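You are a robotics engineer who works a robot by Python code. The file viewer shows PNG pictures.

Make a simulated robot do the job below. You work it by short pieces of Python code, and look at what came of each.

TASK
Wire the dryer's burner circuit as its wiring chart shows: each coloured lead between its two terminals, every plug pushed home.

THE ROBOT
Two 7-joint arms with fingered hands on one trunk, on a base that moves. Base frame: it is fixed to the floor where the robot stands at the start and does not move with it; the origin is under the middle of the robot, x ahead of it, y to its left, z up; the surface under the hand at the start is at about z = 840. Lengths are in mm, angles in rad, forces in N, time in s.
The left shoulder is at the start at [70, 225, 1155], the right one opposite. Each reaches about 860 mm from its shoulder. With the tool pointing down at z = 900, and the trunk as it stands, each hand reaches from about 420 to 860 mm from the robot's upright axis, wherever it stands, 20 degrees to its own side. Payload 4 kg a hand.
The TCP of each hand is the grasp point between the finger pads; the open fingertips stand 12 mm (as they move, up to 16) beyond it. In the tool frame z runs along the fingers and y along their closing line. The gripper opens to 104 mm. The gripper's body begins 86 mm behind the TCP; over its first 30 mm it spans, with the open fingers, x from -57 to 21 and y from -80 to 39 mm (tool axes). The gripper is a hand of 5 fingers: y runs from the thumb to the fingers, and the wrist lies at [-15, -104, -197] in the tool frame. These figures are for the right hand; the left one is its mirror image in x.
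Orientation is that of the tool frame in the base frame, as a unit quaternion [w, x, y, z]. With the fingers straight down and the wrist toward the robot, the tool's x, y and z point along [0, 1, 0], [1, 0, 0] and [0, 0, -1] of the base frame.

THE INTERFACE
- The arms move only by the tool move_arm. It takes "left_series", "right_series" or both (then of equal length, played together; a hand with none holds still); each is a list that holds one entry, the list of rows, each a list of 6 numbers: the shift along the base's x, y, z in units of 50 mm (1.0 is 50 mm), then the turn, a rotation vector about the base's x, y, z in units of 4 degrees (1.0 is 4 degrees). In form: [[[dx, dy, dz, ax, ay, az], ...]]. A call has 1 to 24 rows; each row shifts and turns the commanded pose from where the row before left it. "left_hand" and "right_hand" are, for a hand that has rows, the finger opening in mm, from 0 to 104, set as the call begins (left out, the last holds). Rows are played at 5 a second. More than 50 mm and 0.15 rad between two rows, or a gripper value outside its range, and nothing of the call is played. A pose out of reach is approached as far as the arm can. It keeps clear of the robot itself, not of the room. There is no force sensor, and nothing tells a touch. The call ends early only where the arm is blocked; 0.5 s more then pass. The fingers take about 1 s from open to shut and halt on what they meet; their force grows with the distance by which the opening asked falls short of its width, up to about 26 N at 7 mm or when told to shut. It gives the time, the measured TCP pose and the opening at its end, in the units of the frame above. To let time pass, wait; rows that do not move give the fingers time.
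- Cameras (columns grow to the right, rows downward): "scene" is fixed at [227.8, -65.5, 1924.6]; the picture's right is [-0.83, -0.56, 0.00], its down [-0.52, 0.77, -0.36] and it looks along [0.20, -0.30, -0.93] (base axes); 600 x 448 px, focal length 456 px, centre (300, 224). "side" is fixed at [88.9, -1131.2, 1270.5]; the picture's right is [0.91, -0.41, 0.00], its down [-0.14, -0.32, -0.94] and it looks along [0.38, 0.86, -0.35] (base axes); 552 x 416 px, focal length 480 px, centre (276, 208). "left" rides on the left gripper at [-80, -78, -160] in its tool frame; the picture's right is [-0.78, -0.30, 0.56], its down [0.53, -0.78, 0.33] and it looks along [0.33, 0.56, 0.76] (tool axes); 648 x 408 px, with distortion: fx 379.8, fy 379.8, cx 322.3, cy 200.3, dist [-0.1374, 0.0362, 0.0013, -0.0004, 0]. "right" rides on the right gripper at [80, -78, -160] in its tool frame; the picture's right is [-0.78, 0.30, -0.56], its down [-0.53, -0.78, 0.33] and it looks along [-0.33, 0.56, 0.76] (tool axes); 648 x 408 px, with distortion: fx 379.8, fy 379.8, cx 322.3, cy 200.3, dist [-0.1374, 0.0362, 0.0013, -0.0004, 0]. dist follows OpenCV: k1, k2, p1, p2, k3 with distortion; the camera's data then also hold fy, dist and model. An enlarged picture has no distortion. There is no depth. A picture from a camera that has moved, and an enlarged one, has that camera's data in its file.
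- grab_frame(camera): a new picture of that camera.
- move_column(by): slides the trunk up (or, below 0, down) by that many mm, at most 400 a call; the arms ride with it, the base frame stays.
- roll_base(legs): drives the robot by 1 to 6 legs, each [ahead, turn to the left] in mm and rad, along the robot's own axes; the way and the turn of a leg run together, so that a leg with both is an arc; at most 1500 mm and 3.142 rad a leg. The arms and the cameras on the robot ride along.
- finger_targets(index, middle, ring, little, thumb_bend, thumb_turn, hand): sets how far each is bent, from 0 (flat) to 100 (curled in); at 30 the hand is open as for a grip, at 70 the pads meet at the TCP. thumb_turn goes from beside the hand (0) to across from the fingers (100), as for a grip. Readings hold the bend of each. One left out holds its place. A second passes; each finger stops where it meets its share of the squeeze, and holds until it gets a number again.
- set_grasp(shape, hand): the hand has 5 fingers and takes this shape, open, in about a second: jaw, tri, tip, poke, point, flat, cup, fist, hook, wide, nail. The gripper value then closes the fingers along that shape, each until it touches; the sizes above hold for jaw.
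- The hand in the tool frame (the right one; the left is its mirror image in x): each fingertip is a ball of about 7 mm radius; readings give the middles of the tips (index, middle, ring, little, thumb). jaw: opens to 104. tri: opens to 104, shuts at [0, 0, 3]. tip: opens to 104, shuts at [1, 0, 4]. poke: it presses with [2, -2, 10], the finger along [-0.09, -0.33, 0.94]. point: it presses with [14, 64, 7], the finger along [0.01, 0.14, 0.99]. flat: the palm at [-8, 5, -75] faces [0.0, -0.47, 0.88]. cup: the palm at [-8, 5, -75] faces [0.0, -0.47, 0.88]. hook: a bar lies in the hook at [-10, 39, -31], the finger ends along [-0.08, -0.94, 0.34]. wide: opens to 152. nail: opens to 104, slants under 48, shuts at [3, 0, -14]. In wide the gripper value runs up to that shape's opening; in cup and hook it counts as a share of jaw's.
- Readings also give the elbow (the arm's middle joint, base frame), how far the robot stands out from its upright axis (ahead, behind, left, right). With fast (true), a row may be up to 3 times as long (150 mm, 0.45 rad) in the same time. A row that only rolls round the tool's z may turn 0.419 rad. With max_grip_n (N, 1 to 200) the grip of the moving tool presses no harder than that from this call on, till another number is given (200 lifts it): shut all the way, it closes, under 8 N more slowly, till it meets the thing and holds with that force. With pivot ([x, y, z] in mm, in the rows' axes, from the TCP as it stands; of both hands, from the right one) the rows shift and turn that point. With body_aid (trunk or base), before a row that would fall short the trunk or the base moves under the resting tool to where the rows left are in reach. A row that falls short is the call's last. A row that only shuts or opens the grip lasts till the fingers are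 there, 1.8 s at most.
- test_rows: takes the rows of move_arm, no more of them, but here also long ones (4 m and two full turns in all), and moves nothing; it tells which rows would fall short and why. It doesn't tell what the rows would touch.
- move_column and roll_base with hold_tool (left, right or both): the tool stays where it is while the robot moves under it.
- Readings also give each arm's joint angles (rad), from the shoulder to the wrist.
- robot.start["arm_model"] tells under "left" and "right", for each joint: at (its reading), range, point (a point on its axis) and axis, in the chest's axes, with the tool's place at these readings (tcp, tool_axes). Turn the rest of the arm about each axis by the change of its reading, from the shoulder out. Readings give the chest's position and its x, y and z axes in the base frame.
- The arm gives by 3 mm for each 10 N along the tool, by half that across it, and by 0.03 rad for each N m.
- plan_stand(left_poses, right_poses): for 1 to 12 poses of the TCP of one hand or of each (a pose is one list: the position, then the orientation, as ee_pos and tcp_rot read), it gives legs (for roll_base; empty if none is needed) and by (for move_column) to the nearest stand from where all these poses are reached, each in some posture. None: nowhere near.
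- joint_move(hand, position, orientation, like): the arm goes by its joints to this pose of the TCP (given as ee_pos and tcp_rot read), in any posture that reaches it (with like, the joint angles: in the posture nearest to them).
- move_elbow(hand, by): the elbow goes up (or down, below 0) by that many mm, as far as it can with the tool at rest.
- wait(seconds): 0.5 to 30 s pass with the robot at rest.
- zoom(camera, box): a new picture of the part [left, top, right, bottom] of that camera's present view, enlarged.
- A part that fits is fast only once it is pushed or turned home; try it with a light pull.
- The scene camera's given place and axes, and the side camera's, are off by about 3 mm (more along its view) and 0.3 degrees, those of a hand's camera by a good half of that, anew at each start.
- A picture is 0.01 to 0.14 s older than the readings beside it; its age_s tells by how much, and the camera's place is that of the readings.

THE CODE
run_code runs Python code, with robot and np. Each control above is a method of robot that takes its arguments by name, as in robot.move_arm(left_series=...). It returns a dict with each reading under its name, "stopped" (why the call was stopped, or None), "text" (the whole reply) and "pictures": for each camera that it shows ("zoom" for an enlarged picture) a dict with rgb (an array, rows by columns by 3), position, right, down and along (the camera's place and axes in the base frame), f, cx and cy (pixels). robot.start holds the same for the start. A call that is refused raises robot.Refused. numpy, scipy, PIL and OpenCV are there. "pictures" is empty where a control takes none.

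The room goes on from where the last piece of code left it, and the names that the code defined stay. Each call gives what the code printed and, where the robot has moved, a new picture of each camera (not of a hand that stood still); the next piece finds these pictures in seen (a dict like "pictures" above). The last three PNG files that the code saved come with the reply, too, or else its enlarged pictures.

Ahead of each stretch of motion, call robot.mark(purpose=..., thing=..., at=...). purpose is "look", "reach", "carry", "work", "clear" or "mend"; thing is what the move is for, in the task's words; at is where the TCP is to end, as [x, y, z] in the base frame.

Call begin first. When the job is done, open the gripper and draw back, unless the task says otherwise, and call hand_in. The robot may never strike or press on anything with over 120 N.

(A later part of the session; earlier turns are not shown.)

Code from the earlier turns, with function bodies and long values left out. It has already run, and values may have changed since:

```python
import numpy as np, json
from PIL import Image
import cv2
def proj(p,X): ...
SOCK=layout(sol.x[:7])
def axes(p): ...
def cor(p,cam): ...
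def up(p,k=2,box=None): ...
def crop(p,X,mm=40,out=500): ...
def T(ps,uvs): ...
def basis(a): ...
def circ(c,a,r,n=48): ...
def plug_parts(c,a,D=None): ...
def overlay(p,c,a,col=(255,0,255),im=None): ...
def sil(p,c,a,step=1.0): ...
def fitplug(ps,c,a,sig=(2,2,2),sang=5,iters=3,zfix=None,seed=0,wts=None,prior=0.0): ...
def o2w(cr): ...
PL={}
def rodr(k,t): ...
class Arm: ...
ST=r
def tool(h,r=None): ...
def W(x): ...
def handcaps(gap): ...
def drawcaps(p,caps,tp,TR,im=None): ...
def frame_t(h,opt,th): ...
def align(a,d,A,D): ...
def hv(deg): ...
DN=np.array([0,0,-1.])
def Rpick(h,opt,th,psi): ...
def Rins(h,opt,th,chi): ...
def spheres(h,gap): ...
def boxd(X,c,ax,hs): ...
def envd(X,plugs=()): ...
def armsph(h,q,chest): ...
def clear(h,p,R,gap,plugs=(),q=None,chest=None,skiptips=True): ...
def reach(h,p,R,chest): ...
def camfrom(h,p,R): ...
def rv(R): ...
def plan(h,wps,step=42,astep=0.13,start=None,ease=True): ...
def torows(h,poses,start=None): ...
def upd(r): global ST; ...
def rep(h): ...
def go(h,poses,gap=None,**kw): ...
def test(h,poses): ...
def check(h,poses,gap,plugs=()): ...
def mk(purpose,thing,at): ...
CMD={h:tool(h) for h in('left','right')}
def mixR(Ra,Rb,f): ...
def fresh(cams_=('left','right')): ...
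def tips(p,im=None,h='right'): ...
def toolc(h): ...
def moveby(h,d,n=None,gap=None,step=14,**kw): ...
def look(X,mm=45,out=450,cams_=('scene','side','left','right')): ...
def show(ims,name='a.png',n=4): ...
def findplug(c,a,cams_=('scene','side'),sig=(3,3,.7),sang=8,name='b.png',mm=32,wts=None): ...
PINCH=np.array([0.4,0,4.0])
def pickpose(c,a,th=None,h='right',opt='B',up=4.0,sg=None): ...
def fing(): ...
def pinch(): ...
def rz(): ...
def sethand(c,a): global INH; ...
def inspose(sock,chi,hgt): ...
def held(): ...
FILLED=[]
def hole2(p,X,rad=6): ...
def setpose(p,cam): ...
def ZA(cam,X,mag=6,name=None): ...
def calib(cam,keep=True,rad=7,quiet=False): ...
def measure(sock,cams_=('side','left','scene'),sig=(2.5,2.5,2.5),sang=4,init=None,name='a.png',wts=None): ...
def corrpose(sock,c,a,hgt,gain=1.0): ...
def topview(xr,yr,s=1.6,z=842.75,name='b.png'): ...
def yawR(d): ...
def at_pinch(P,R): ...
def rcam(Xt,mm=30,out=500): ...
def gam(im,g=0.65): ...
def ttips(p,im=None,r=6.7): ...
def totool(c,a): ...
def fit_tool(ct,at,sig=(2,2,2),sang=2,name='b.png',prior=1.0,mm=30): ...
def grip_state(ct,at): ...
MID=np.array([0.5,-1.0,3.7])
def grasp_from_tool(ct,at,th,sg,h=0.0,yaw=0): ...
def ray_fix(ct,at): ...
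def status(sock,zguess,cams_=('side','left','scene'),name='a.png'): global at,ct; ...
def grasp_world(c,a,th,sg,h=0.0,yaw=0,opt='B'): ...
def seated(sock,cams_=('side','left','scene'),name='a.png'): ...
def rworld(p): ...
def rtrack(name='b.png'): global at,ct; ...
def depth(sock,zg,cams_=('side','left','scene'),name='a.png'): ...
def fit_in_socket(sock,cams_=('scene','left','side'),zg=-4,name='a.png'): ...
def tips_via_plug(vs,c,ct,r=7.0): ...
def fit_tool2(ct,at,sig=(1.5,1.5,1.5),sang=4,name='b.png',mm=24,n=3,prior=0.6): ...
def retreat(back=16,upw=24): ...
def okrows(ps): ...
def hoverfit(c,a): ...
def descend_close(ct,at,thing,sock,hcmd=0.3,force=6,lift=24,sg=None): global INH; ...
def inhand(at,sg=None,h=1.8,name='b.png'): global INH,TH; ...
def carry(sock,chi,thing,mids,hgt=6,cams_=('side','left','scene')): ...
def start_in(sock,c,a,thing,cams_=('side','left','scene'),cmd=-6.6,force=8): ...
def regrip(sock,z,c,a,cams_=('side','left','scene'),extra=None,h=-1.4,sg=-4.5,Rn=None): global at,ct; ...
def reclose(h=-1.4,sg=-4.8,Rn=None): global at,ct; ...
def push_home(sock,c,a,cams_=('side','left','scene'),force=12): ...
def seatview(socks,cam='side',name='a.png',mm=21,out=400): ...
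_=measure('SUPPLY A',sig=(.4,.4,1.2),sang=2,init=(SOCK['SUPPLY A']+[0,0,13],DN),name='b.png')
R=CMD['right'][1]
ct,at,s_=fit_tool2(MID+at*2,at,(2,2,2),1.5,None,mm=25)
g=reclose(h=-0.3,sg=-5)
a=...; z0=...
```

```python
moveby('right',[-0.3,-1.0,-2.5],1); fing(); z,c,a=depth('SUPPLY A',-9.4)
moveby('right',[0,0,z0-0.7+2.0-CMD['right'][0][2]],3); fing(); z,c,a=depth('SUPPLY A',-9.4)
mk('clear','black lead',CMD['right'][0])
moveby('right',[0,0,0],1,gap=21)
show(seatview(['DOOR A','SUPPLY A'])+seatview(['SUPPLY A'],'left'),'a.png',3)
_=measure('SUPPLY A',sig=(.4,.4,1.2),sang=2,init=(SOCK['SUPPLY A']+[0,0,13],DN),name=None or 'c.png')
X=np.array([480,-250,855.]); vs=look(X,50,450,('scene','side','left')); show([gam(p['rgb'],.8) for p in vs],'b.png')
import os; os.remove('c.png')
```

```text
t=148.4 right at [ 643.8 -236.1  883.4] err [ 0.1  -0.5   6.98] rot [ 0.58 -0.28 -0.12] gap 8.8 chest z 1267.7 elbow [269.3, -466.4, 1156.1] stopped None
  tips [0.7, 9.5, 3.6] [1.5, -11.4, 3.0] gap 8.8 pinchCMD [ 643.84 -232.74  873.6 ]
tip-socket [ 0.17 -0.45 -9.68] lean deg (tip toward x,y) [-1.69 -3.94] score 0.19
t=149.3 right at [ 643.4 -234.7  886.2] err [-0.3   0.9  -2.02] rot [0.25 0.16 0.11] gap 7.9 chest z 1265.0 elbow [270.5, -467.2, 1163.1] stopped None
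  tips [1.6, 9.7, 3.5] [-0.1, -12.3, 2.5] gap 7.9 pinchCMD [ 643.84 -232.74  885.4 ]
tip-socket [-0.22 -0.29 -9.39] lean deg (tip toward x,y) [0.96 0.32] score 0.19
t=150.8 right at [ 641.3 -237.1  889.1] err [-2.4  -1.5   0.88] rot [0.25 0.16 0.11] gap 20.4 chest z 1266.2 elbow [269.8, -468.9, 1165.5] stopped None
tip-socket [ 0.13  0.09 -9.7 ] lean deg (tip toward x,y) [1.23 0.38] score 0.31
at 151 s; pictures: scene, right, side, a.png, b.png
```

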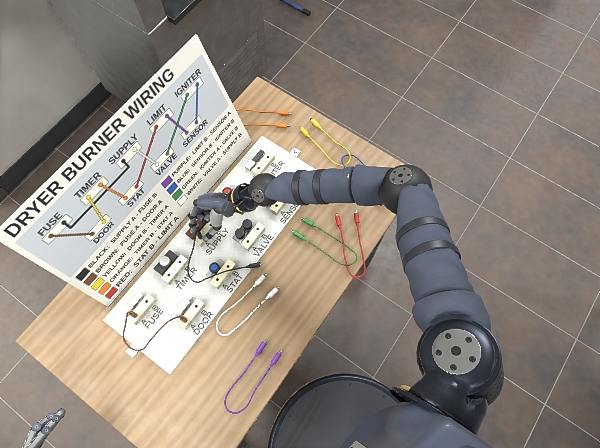

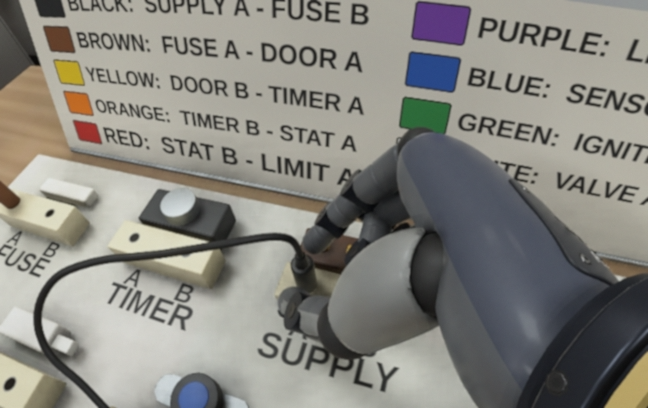

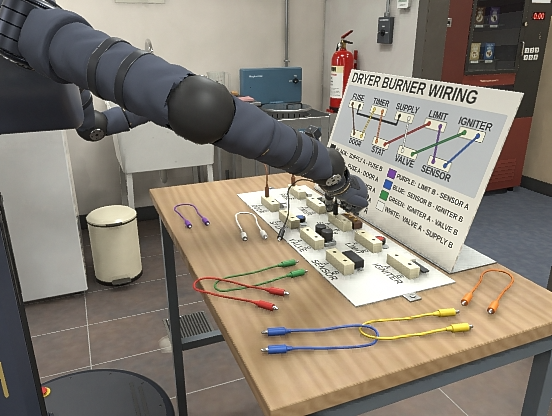

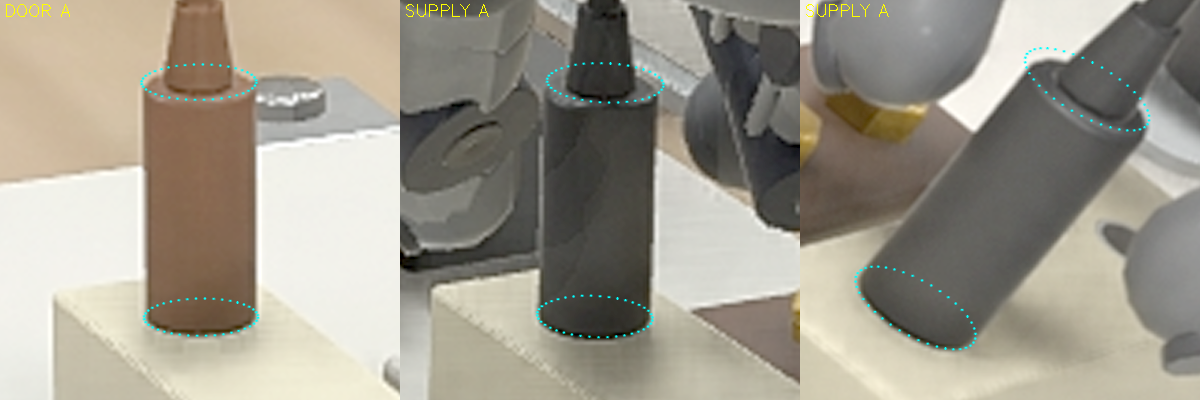

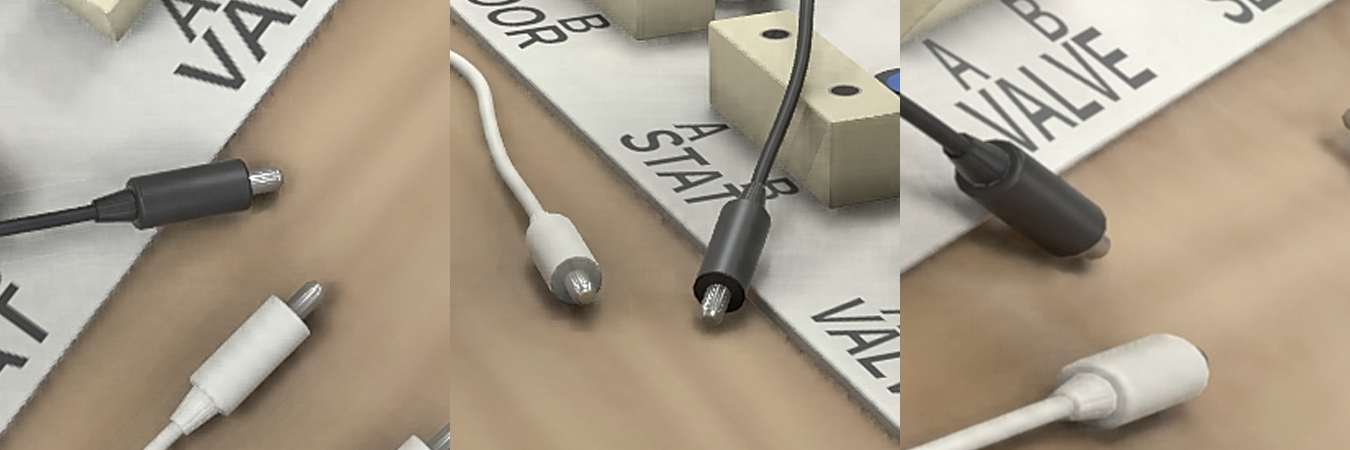

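```python
FILLED.append('SUPPLY A')
tipc,e=T(vs,[(275,178),(260,315),(203,250)]); tail,e2=T(vs,[(95,211),(310,186),(53,147)]); print(tipc,e,tail,e2)
a=(tipc-tail)/np.linalg.norm(tipc-tail); c=tail+a*21.6
c,a=PL['black2']=findplug(c,a,('scene','side','left'),(1,1,1),2)
def reachplan(c,a,variants,mid,sg=-5,h=-0.8,hover=14,gap=20,first=None):
    p0,R0=CMD['right']
    for th,yw in variants:
        p1,R1=grasp_world(c,a,th,sg,h=h,yaw=yw); dw=DN-a*(DN@a); dw/=np.linalg.norm(dw)
        wps=[first or retreat()]+[at_pinch(P,mixR(R0,R1,f)) for P,f in mid]+[(p1-dw*hover*0.6+[0,0,hover+18],mixR(R0,R1,0.95)),(p1-dw*hover,R1,14)]
        ps=plan('right',wps,step=38)
        print(th,yw,check('right',ps+[(p1,R1)],gap,FILLED))
        if okrows(ps+[(p1-[0,0,2],R1)]): return th,p1,R1,ps
    return None
```

```text
[ 480.1  -267.8   840.52] [0.47, 0.34, 0.72] [ 506.46 -236.37  853.69] [0.61, 1.04, 0.78]
plug [ 492.8  -252.88  846.53] az -129.0 el -18.4 score 0.33
at 151 s; pictures: b.png
```

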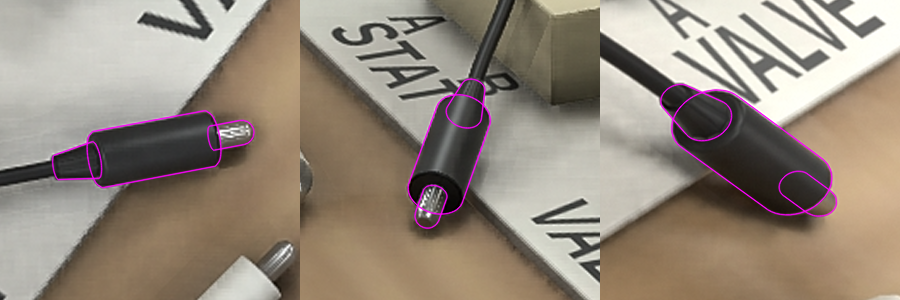

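```python
r_=reachplan(c,a,[(42,0),(46,0),(46,8),(52,8)],[([570,-285,945],0.35)])
if r_:
    TH,p1,R1,ps=r_; SG=-5
    mk('reach','black lead',p1); go('right',ps,gap=20)
    c,a=findplug(c,a,('side','left'),(1,1,1),2,'a.png'); ct,at=hoverfit(c,a)
```

```text
42 0 (16, 0.2, {'table': (10.8, 1, 15), 'chart': (51.9, 8, 0), 'blocks': (0.2, 1, 14), 'plugs': (4.8, 3, 0)})
t=154.4 right at [ 495.5 -257.6  865.1] err [-1.32 -3.43 -2.09] rot [-0.06 -0.01 -0.21] gap 20.0 chest z 1268.5 elbow [371.0, -354.3, 1231.0] stopped None
plug [ 492.8  -253.    846.54] az -128.9 el -18.6 score 0.3
{'s': -4.2, 'h': 15.0, 'lat': -1.7, 'sep': 35.4, 'th': 42.3, 'skew': 0.2} 0.26 offset [-0.4   1.4  -1.38]
at 154 s; pictures: scene, right, side, a.png, b.png
```

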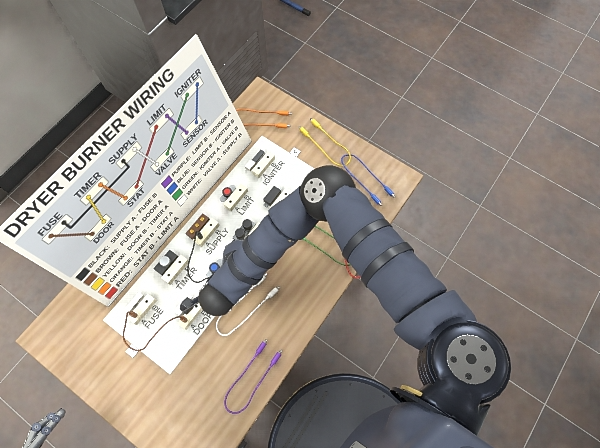

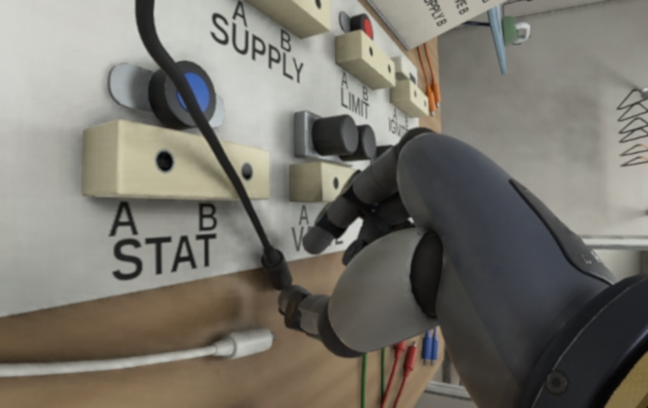

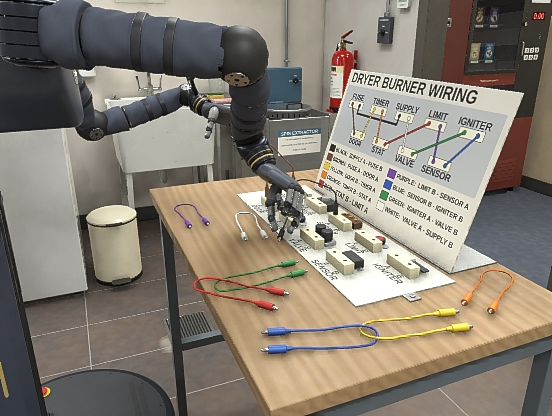

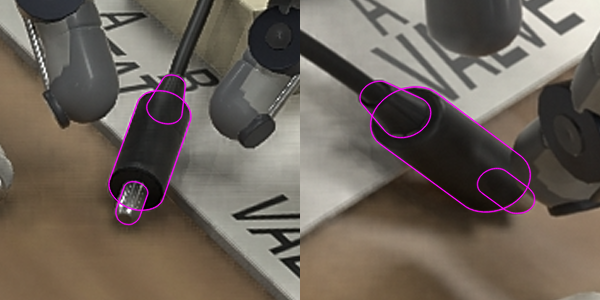

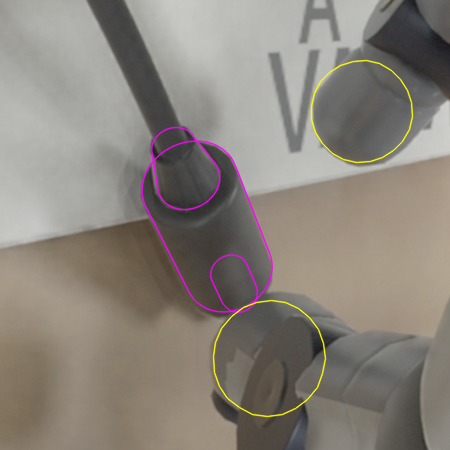

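```python
SG=-6
ct,at=descend_close(ct,at,'black lead','FUSE B',hcmd=-1.0)
```

```text
t=155.3 right at [ 499.6 -252.4  855.5] err [-0.22 -3.73  2.86] rot [-0.37 -0.44 -0.22] gap 20.4 chest z 1269.1 elbow [375.7, -346.6, 1218.8] stopped None
down {'s': -6.1, 'h': 1.3, 'lat': -1.4, 'sep': 35.4, 'th': 41.9, 'skew': -0.1} 0.29
t=157.0 right at [ 502.5 -252.8  856.5] err [ 2.68 -4.13  3.86] rot [-0.67 -0.59 -0.14] gap 3.5 chest z 1268.2 elbow [374.0, -344.8, 1222.2] stopped None
  tips [0.3, 13.0, 3.8] [0.2, -10.0, 1.8] gap 3.5 pinchCMD [ 498.79 -249.93  848.96]
t=158.1 right at [ 498.9 -250.   876.9] err [-0.92 -1.33  0.26] rot [-0.18  0.05 -0.09] gap 4.0 chest z 1262.6 elbow [375.3, -350.4, 1235.2] stopped None
  tips [0.7, 10.4, 5.4] [0.2, -11.8, 2.9] gap 4.0 pinchCMD [ 498.79 -249.93  872.96]
held {'s': -4.6, 'h': -1.1, 'lat': 0.7, 'sep': 22.3, 'th': 40.6, 'skew': 0.2} 0.24
at 158 s; pictures: scene, right, side, b.png
```

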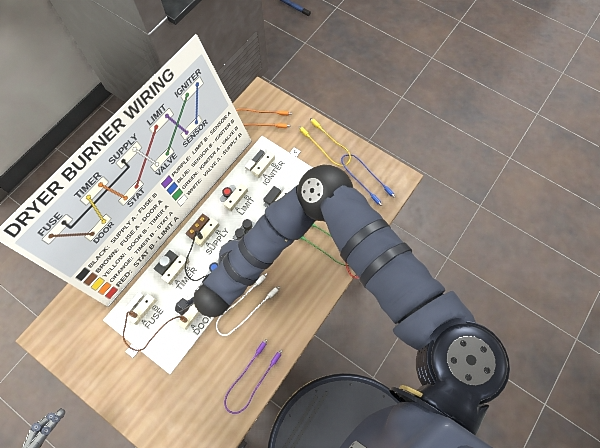

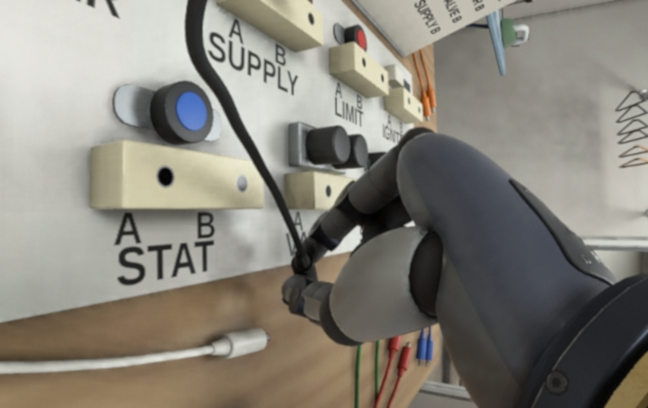

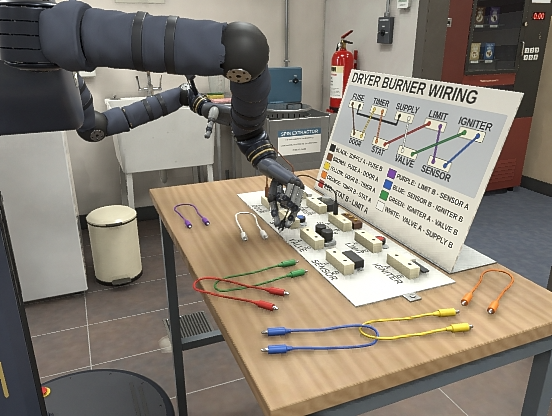

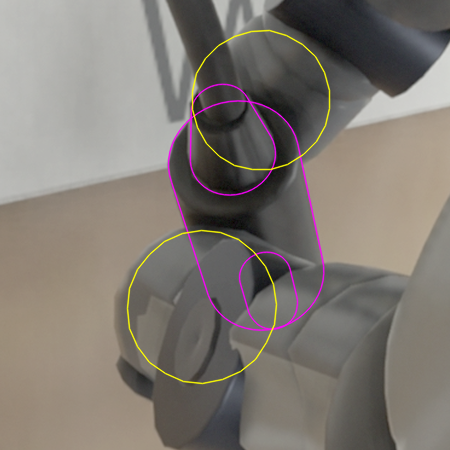

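```python
r_=carry('FUSE B',62,'black lead',[([530,-205,925],0.4),([605,-105,935],0.85)])
if r_: c,a=r_; ct,at=inhand(at,-4.6,-1.1)
```

```text
at home {'table': (43.0, 14), 'chart': (53.0, 1), 'blocks': (16.0, 14), 'plugs': (22.3, 3)}
(15, 0.36, {'table': (39.9, 1, 0), 'chart': (59.5, 1, 14), 'blocks': (20.0, 1, 0), 'plugs': (23.1, 3, 14)})
t=161.4 right at [648.6 -42.8 902.4] err [ 0.57 -1.94  0.4 ] rot [-0.01 -0.04 -0.05] gap 4.0 chest z 1264.9 elbow [355.0, -365.8, 1168.9] stopped None
  tips [0.7, 10.4, 5.4] [0.6, -11.6, 3.1] gap 4.0 pinchCMD [649.39 -38.29 899.22]
calib left 8 holes [ 0.08  0.38  0.03  0.   -0.02 -0.01] res 0.1
tip-socket [ 1.08 -1.33  5.76] lean deg (tip toward x,y) [-1.84  4.25] score 0.21
held {'s': -3.6, 'h': -1.5, 'lat': 0.1, 'sep': 22.1, 'th': 39.4, 'skew': -5.0} 0.25
at 161 s; pictures: scene, right, side, a.png, b.png
```

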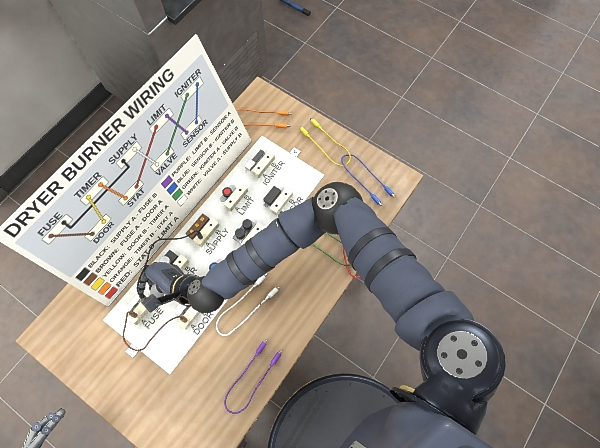

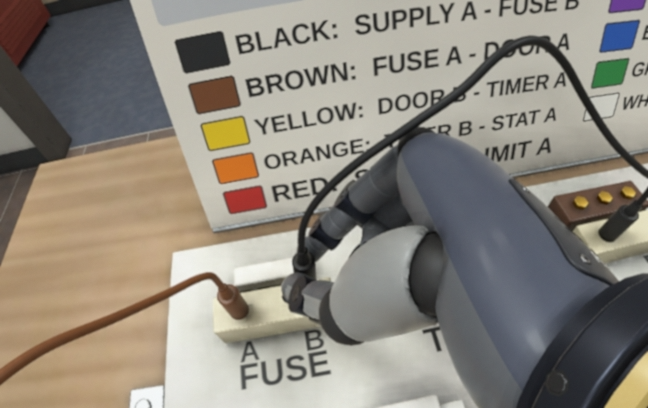

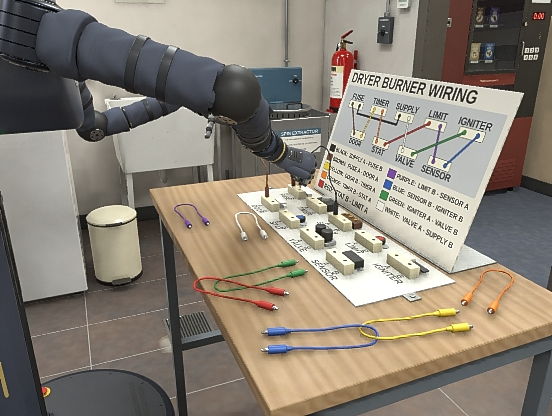

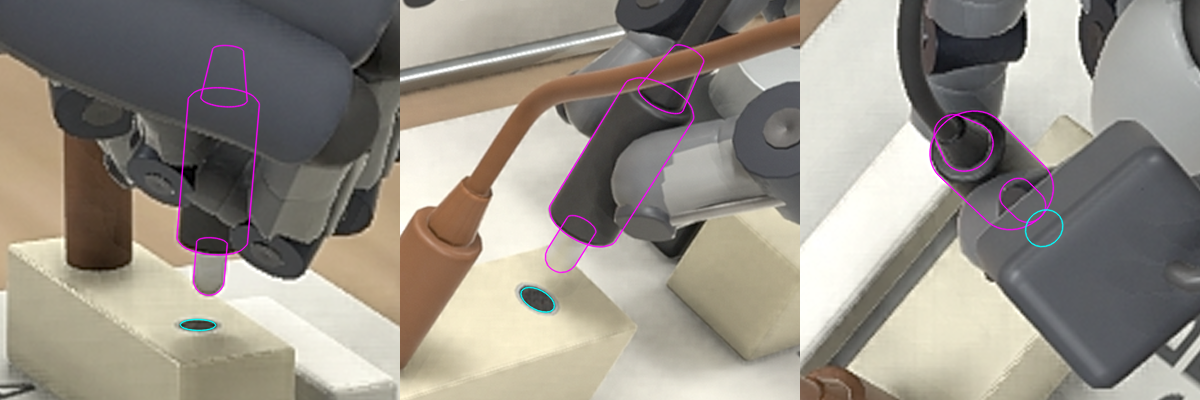

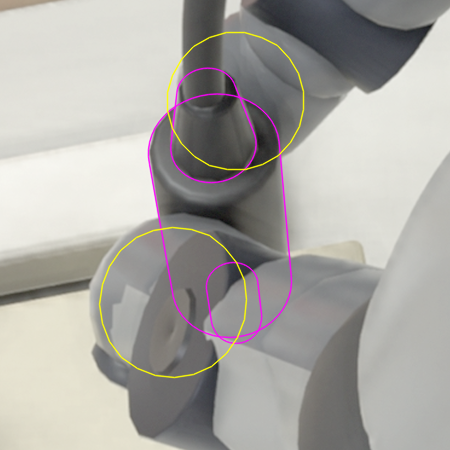

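```python
def enter(sock,c,a,thing,cams_=('side','left','scene'),force=8):
    p,R=corrpose(sock,c,a,1.5); p3,R3=corrpose(sock,c,a,-2.0)
    mk('work',thing,p3+[0,0,-8])
    n=2 if np.degrees(np.linalg.norm(a[:2]))>4 or np.linalg.norm(p-CMD['right'][0])>8 else 1
    p0,R0=CMD['right']
    go('right',[(p0+(p-p0)*(i+1)/n,mixR(R0,R,(i+1)/n)) for i in range(n)]+[(p3,R3)],gap=0,max_grip_n=force)
    z,c,a=depth(sock,-1.6,cams_); e=(c+a*22.3-SOCK[sock])[:2]; rtrack()
    if np.linalg.norm(e)>1.3 or z>-0.6: print('NOT IN'); return None
    return z,c,a
def press(sock,z,c,a,cams_=('side','left','scene'),force=12.5,load=0.0):
    """from a plug that stands z deep, the arm loaded by `load` mm"""
    zh=CMD['right'][0][2]+load-(9.55+z)
    def over(): return zh-CMD['right'][0][2]
    tot=0
    for tgt in(1.5,6.5,9.0,11.0,12.5):
        st=tgt-over()
        if st<0.5: continue
        first=tot==0; tot+=1
        lat=np.clip(a[:2]*(23 if first else 16),-3 if first else -1.2,3 if first else 1.2)
        kw=dict(gap=0,max_grip_n=force) if first else {}
        p,R=CMD['right']; n=int(np.ceil(st/3.2)); L=np.r_[lat,0]
        go('right',[(p+L*min(1,(i+1)*1.6/n)-[0,0,st*(i+1)/n],R) for i in range(n)],**kw)
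        f=np.array(ST['right_fingertips']); sep=np.linalg.norm(f[0]-f[4]); dx=f[0][0]-f[4][0]
        z,c,a=depth(sock,max(-9.4,z-st*0.55),cams_); sl=rtrack(); print('  overtravel',round(over(),1),'sep',round(sep,1),'dx',round(dx,1))
        if abs(dx)>5 or sep<18.3 or sl>1.5: print('SLIP'); return None
        if z<-9.3: break
    if z>=-9.2: print('NOT HOME'); return None
    moveby('right',[0,0,over()+1.7],3); fing(); z,c,a=depth(sock,-9.4,cams_)
    print('after pull',round(z,2)); return z
def release(sock,thing,cams_=('side','left','scene')):
    mk('clear',thing,retreat()[0]); moveby('right',[0,0,0],1,gap=21)
    c,a=measure(sock,cams_,sig=(.4,.4,1.2),sang=2,init=(SOCK[sock]+[0,0,12.8],DN)); z=(c+a*22.3-SOCK[sock])[2]
    if z<-9.2 and sock not in FILLED: FILLED.append(sock)
    return z
r_=enter('FUSE B',c,a,'black lead')
if r_:
    zz=press('FUSE B',*r_,load=0.3)
    if zz and zz<-9.0: release('FUSE B','black lead')
```

```text
t=162.4 right at [645.6 -38.7 895.2] err [-0.39 -1.39  1.08] rot [ 0.2  -0.07  0.05] gap 3.2 chest z 1264.9 elbow [356.1, -355.9, 1167.0] stopped None
tip-socket [ 0.24  0.6  -1.42] lean deg (tip toward x,y) [-0.93 -0.76] score 0.22
  in-hand shift [0.14 0.05 0.04] turn 0.8 th 40.2 score 0.23
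t=163.4 right at [645.3 -38.7 889.3] err [-0.31 -1.08  4.5 ] rot [ 0.24 -0.35  0.04] gap 3.1 chest z 1264.2 elbow [353.7, -352.6, 1166.7] stopped None
tip-socket [ 0.42  0.92 -5.42] lean deg (tip toward x,y) [-1.1   0.27] score 0.15
  in-hand shift [ 0.46  1.25 -0.36] turn 0.7 th 40.8 score 0.2
  overtravel 1.5 sep 20.1 dx -0.9
t=164.2 right at [646.4 -39.9 885.9] err [ 1.09 -2.36  6.1 ] rot [ 0.35 -0.37 -0.22] gap 3.1 chest z 1264.1 elbow [358.9, -350.7, 1161.7] stopped None
tip-socket [ 0.51  0.23 -9.32] lean deg (tip toward x,y) [-1.16  0.41] score 0.13
  in-hand shift [0.46 0.43 0.02] turn 1.9 th 39.0 score 0.22
  overtravel 6.5 sep 19.5 dx -0.2
t=165.4 right at [644.4 -39.5 886.7] err [-0.91 -1.96 -1.3 ] rot [ 0.11  0.16 -0.07] gap 2.3 chest z 1264.6 elbow [359.3, -355.3, 1161.7] stopped None
  tips [1.2, 10.6, 5.5] [-0.5, -9.4, 2.7] gap 2.3 pinchCMD [646.76 -35.18 885.09]
tip-socket [ 0.63 -0.03 -9.58] lean deg (tip toward x,y) [2.89 1.06] score 0.15
after pull -9.58
t=166.9 right at [644.1 -40.8 887.7] err [-1.21 -3.26 -0.3 ] rot [ 0.16  0.07 -0.08] gap 19.3 chest z 1264.6 elbow [354.9, -352.9, 1164.2] stopped None
tip-socket [ 0.94  0.12 -9.7 ] lean deg (tip toward x,y) [3.48 1.07] score 0.21
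at 167 s; pictures: scene, right, side, b.png, a.png
```

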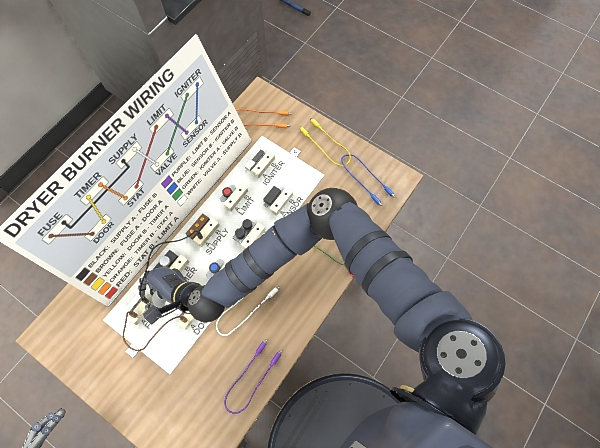

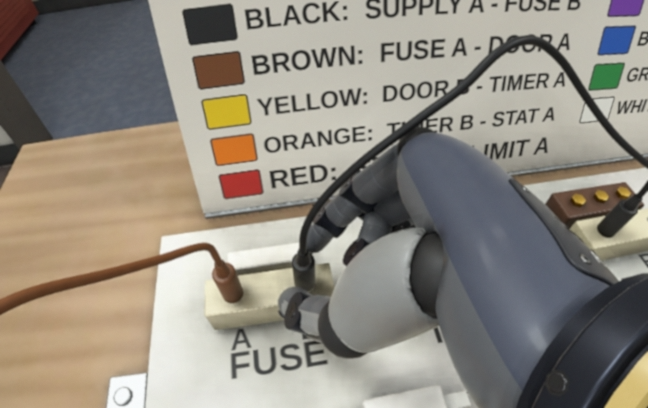

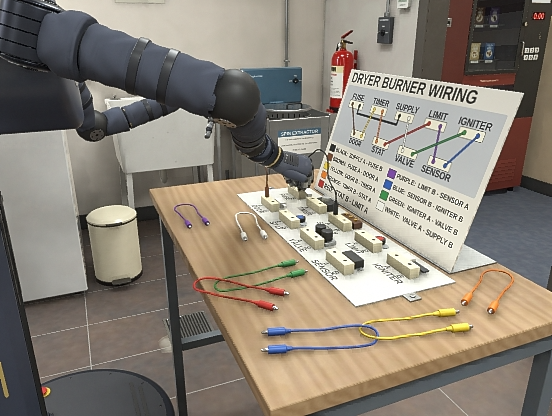

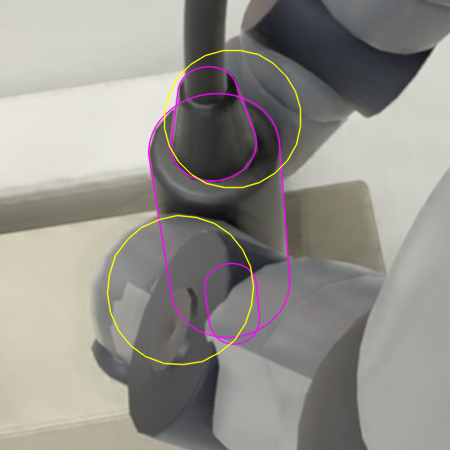

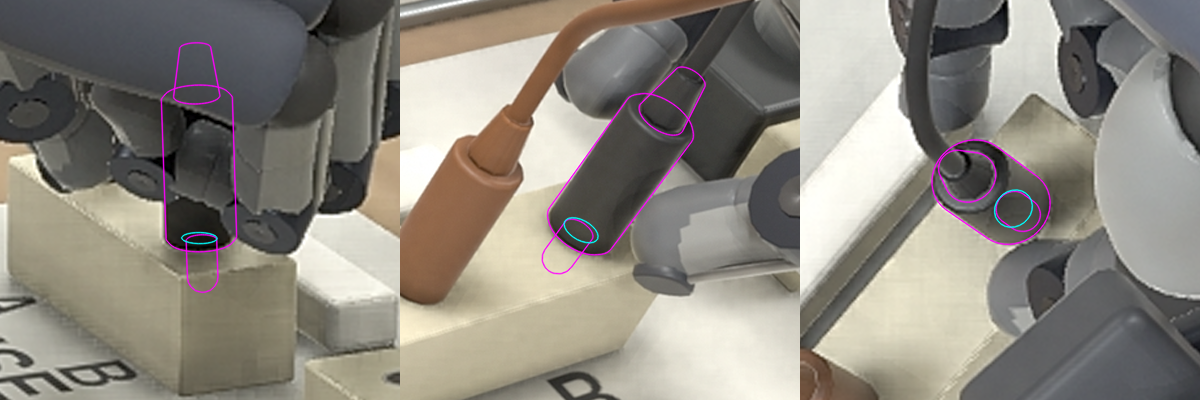

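```python
c,a=PL['yellow1']=findplug(*PL['yellow1'],sig=(1,1,.7),sang=2,name=None)
TH=38; SG=-5
p1,R1=grasp_world(c,hv(np.degrees(np.arctan2(a[1],a[0]))),TH,SG,h=0.3); p0,R0=CMD['right']; P0=p0+R0@PINCH
wps=[at_pinch(P0+[-13,-22,12],R0),at_pinch(P0+[-48,-95,42],R0),at_pinch([545,-380,960],mixR(R0,R1,0.5))]
ps=plan('right',wps,step=38); print(check('right',ps,21,FILLED))
if okrows(ps):
    mk('reach','yellow lead',p1); go('right',ps,gap=20)
    r=robot.move_column(by=-135,hold_tool='both'); upd(r); rep('right'); rep('left')
    calib('left',False)
    show(seatview(['FUSE B','SUPPLY A'])+seatview(['FUSE B'],'left'),'a.png',3)
    vs=look([465,-640,840],60,450,('scene','side')); show([p['rgb'] for p in vs],'b.png')
```

```text
plug [ 606.93 -638.    842.74] az -15.5 el -0.0 score 0.33
(14, 0.56, {'table': (55.2, 13, 0), 'chart': (66.8, 1, 0), 'blocks': (30.1, 14, 0), 'plugs': (6.7, 0, 0)})
t=170.1 right at [ 539.7 -381.3  963.4] err [-3.74 -0.79 -0.27] rot [0.11 0.02 0.08] gap 21.5 chest z 1268.0 elbow [129.7, -547.4, 1261.2] stopped None
t=173.6 right at [ 541.3 -381.   964.9] err [-2.14 -0.49  1.23] rot [ 0.3   0.04 -0.04] gap 21.5 chest z 1133.1 elbow [85.0, -554.1, 1130.0] stopped None
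t=173.6 left at [538.8 233.6 979.1] err [1.96 0.82 0.76] rot [-0.01 -0.43  0.09] gap 103.7 chest z 1133.1 elbow [209.8, 421.7, 909.2] stopped None
calib left 13 holes [-0.66 -1.49 -5.94 -0.04  0.08 -0.01] res 0.11
at 174 s; pictures: scene, right, side, a.png, b.png
```

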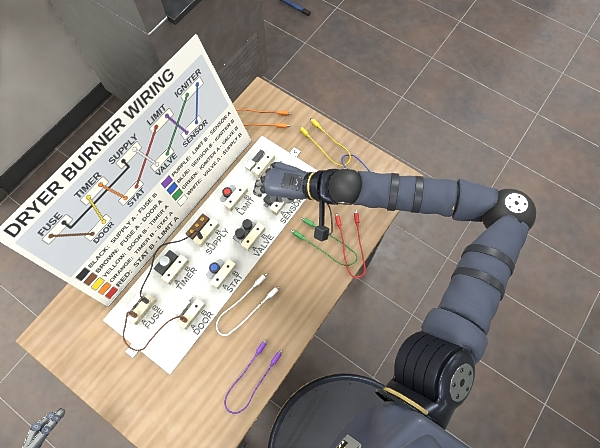

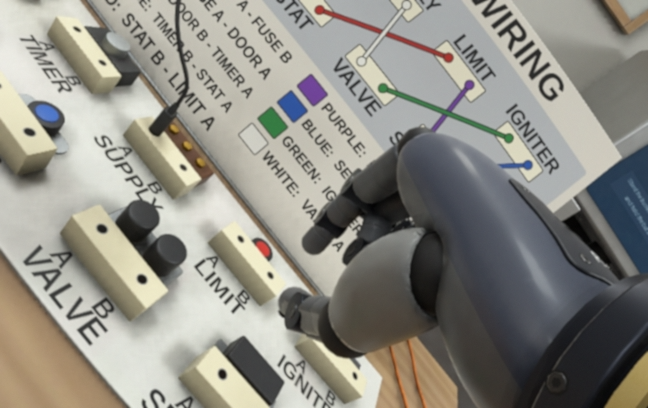

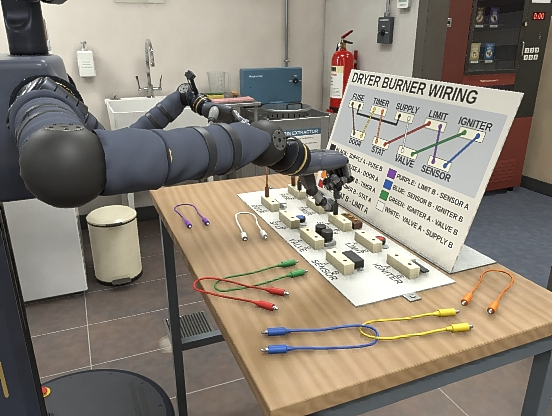

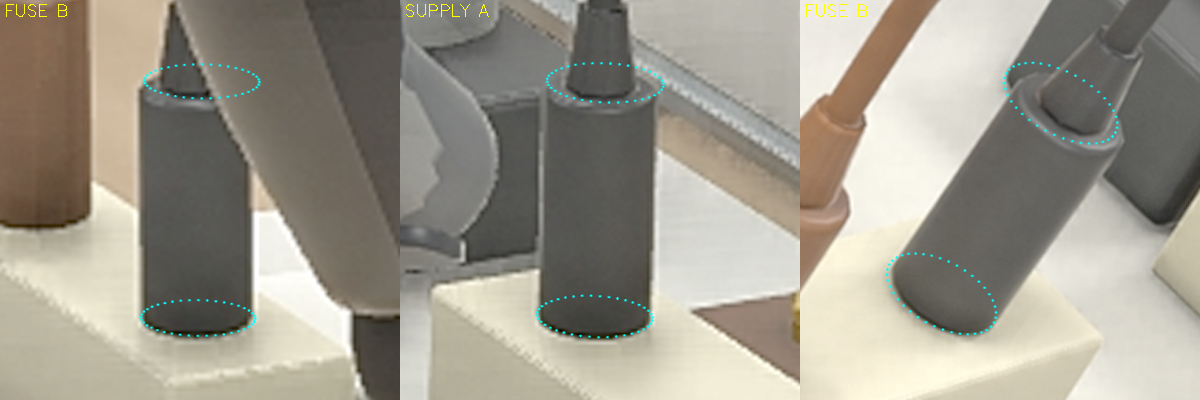

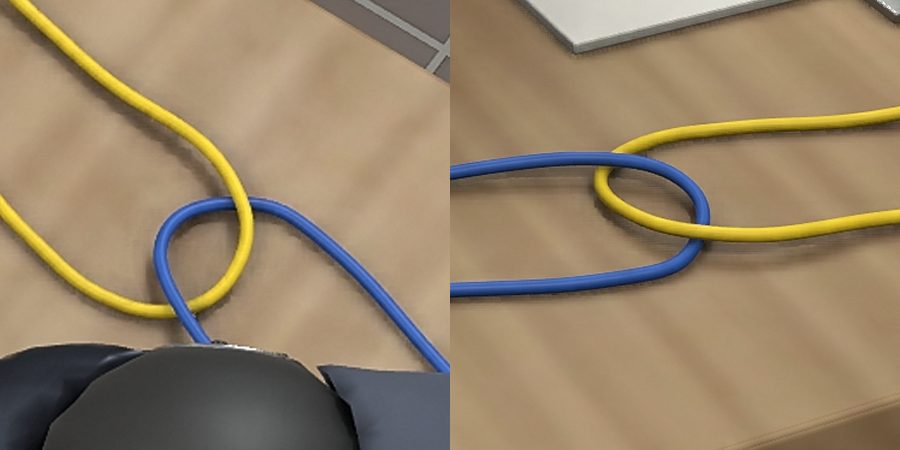

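```python
CMD['left']=tool('left')
c,a=PL['yellow2']=findplug(*PL['yellow2'],sig=(1,1,.7),sang=2,name=None)
af=hv(np.degrees(np.arctan2(a[1],a[0]))); p0,R0=CMD['right']
for TH,yw in[(38,-4),(38,-8),(38,-12),(38,-16)]:
    p1,R1=grasp_world(c,af,TH,SG,h=0.3,yaw=yw)
    ps=plan('right',[(p1+[-12,75,60],mixR(R0,R1,0.85)),(p1+[0,0,16],R1,20)],step=38); print(yw,check('right',ps+[(p1,R1)],20,FILLED))
    if okrows(ps+[(p1+[2,-2,-2],R1)]): break
else: ps=None
if ps:
    mk('reach','yellow lead',p1); go('right',ps,gap=20); ct,at=hoverfit(c,a)
    vs=look([320,-410,840],65,450,('scene','side')); show([p['rgb'] for p in vs],'a.png')
```

```text
plug [ 595.92 -678.13  842.73] az -14.4 el -0.1 score 0.32
-4 (15, 0.09, {'table': (1.9, 1, 14), 'chart': (138.6, 0, 6), 'blocks': (66.7, 1, 6), 'plugs': (166.9, 1, 0)})
t=176.9 right at [ 588.2 -678.1  863.6] err [-2.72 -0.78 -1.21] rot [ 0.28  0.02 -0.32] gap 21.5 chest z 1130.7 elbow [199.0, -524.1, 1070.6] stopped None
{'s': -4.8, 'h': 14.4, 'lat': 3.7, 'sep': 34.9, 'th': 37.8, 'skew': 4.4} 0.31 offset [0.71 2.62 2.1 ]
at 177 s; pictures: scene, right, side, b.png, a.png
```

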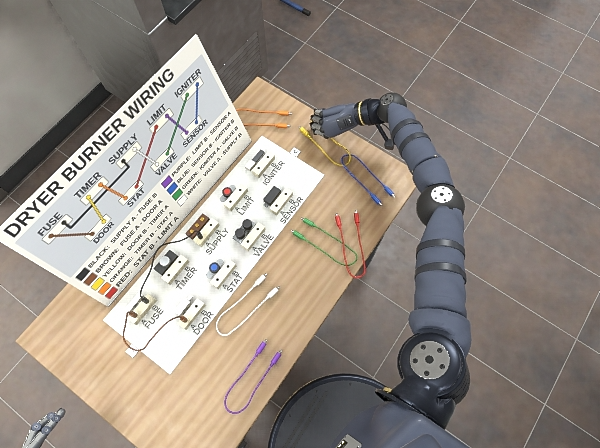

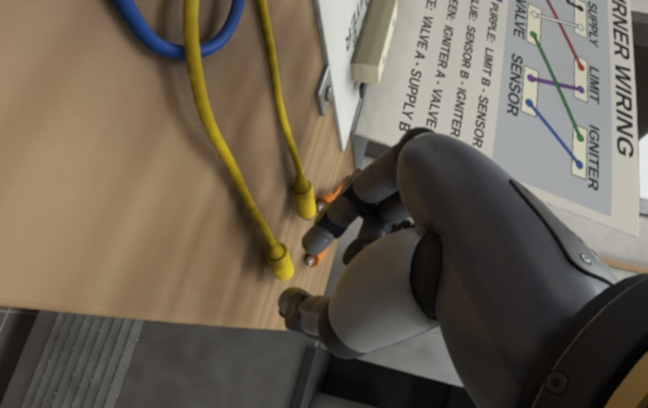

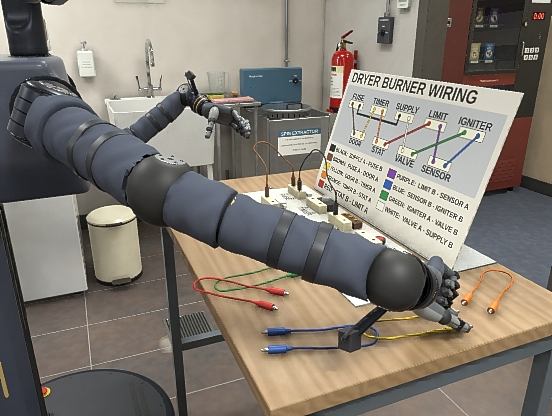

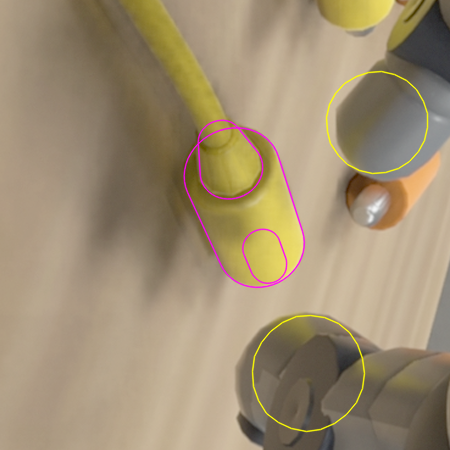

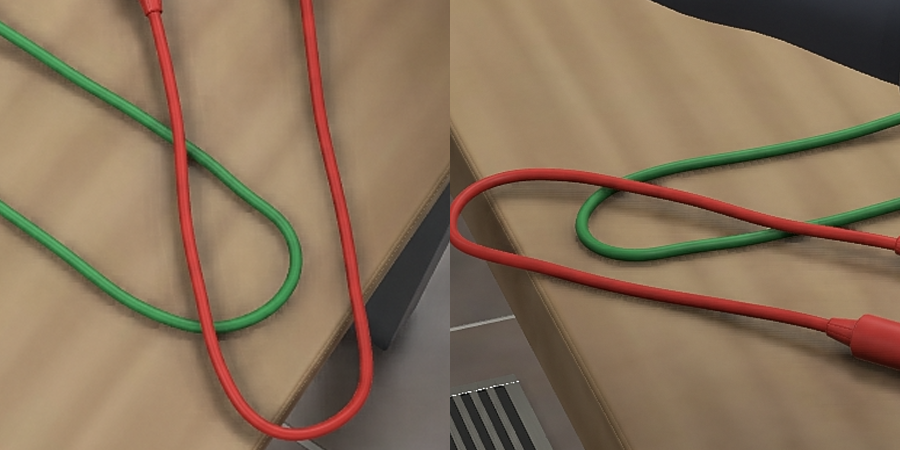

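```python
ct,at=descend_close(ct,at,'yellow lead','TIMER A',hcmd=0.3)
```

```text
t=177.8 right at [ 588.6 -675.   851. ] err [-3.02 -0.27  0.08] rot [ 0.18  0.04 -0.37] gap 21.5 chest z 1128.0 elbow [197.0, -525.7, 1061.8] stopped None
down {'s': -4.9, 'h': 2.1, 'lat': -0.8, 'sep': 34.9, 'th': 38.4, 'skew': 3.7} 0.29
t=178.9 right at [ 588.7 -675.1  851.4] err [-2.92 -0.37  0.48] rot [ 0.34  0.01 -0.17] gap 7.7 chest z 1128.1 elbow [199.7, -519.9, 1061.9] stopped None
  tips [0.9, 10.2, 4.1] [0.0, -11.9, 2.9] gap 7.7 pinchCMD [ 594.37 -675.65  848.15]
t=179.8 right at [ 588.2 -675.6  874. ] err [-3.42 -0.87 -0.92] rot [ 0.18  0.04 -0.37] gap 7.6 chest z 1129.6 elbow [186.2, -526.0, 1070.6] stopped None
  tips [0.9, 10.2, 4.1] [0.0, -11.9, 2.9] gap 7.6 pinchCMD [ 594.37 -675.65  872.15]
held {'s': -4.2, 'h': 1.8, 'lat': 0.6, 'sep': 22.2, 'th': 37.4, 'skew': 4.8} 0.29
at 180 s; pictures: scene, right, side, b.png
```

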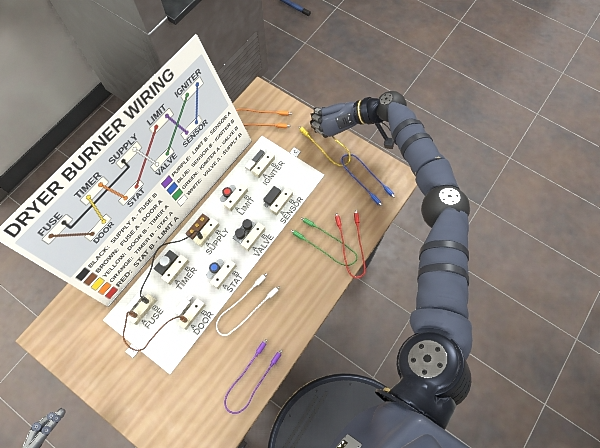

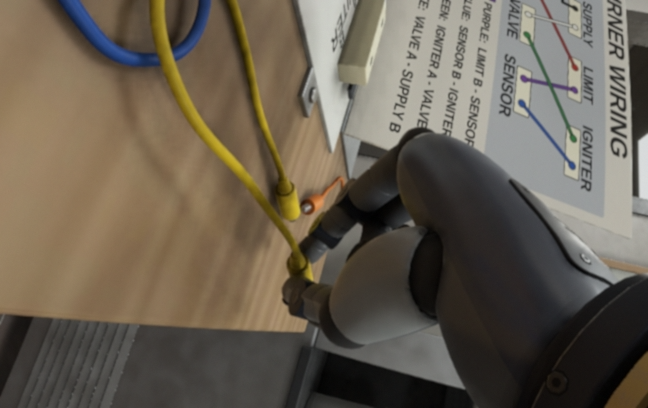

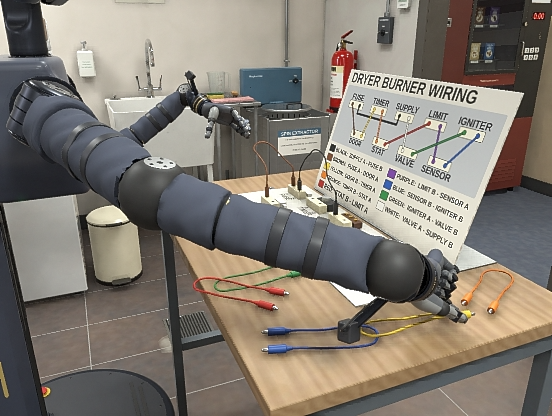

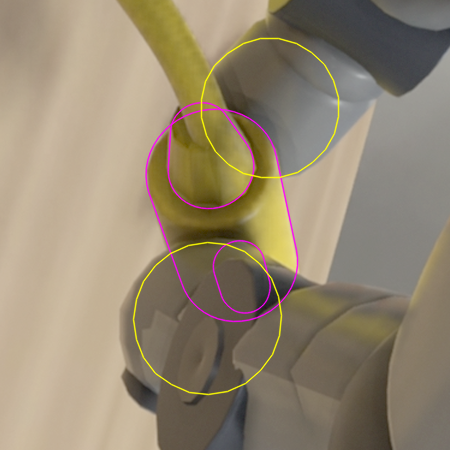

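```python
p0,R0=CMD['right']
ps=plan('right',[at_pinch([580,-668,950],R0),at_pinch([555,-655,1040],R0)],step=22); print(check('right',ps,14,FILLED))
if okrows(ps):
    go('right',ps); fing()
    Image.fromarray(ZA('side',[500,-640,920],2.2)['rgb']).save('a.png')
```

```text
(10, 0.31, {'table': (37.6, 1, 0), 'chart': (158.1, 1, 0), 'blocks': (99.0, 0, 0), 'plugs': (382.6, 2, 1)})
t=182.3 right at [ 549.3 -655.  1044.5] err [-2.94 -0.92  1.72] rot [ 0.33  0.01 -0.43] gap 6.9 chest z 1131.9 elbow [114.2, -550.7, 1122.3] stopped None
  tips [1.7, 6.7, 2.9] [0.9, -7.9, 1.7] gap 6.9 pinchCMD [ 555. -655. 1040.]
at 183 s; pictures: scene, right, side, a.png
```

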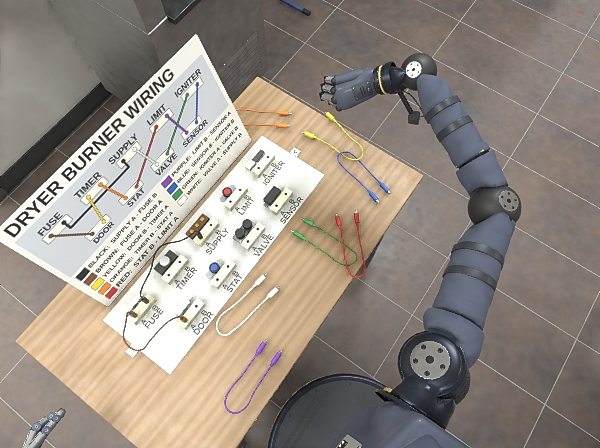

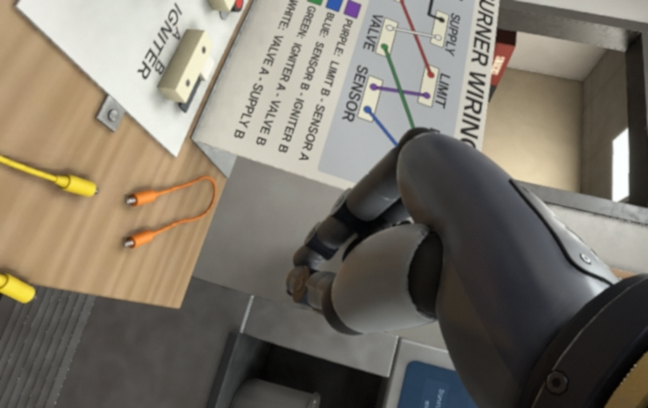

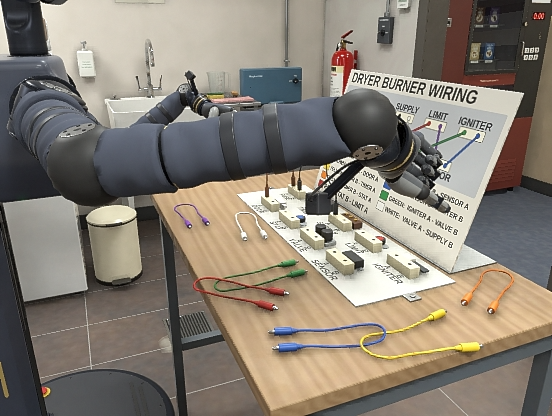

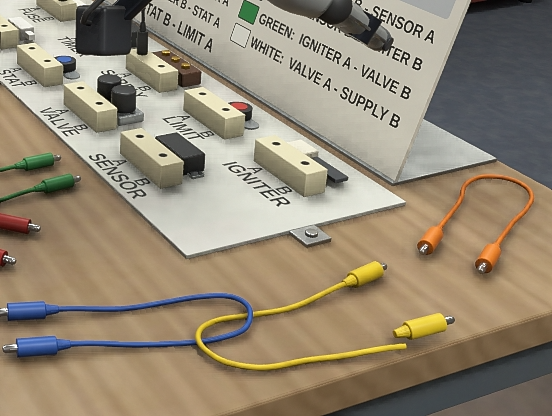

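```python
vs=look([560,-700,843],50,500,('scene','side','right')); show([p['rgb'] for p in vs],'a.png')
topview((280,830),(-760,-500),1.6)
```

```text
at 183 s; pictures: a.png, b.png
```

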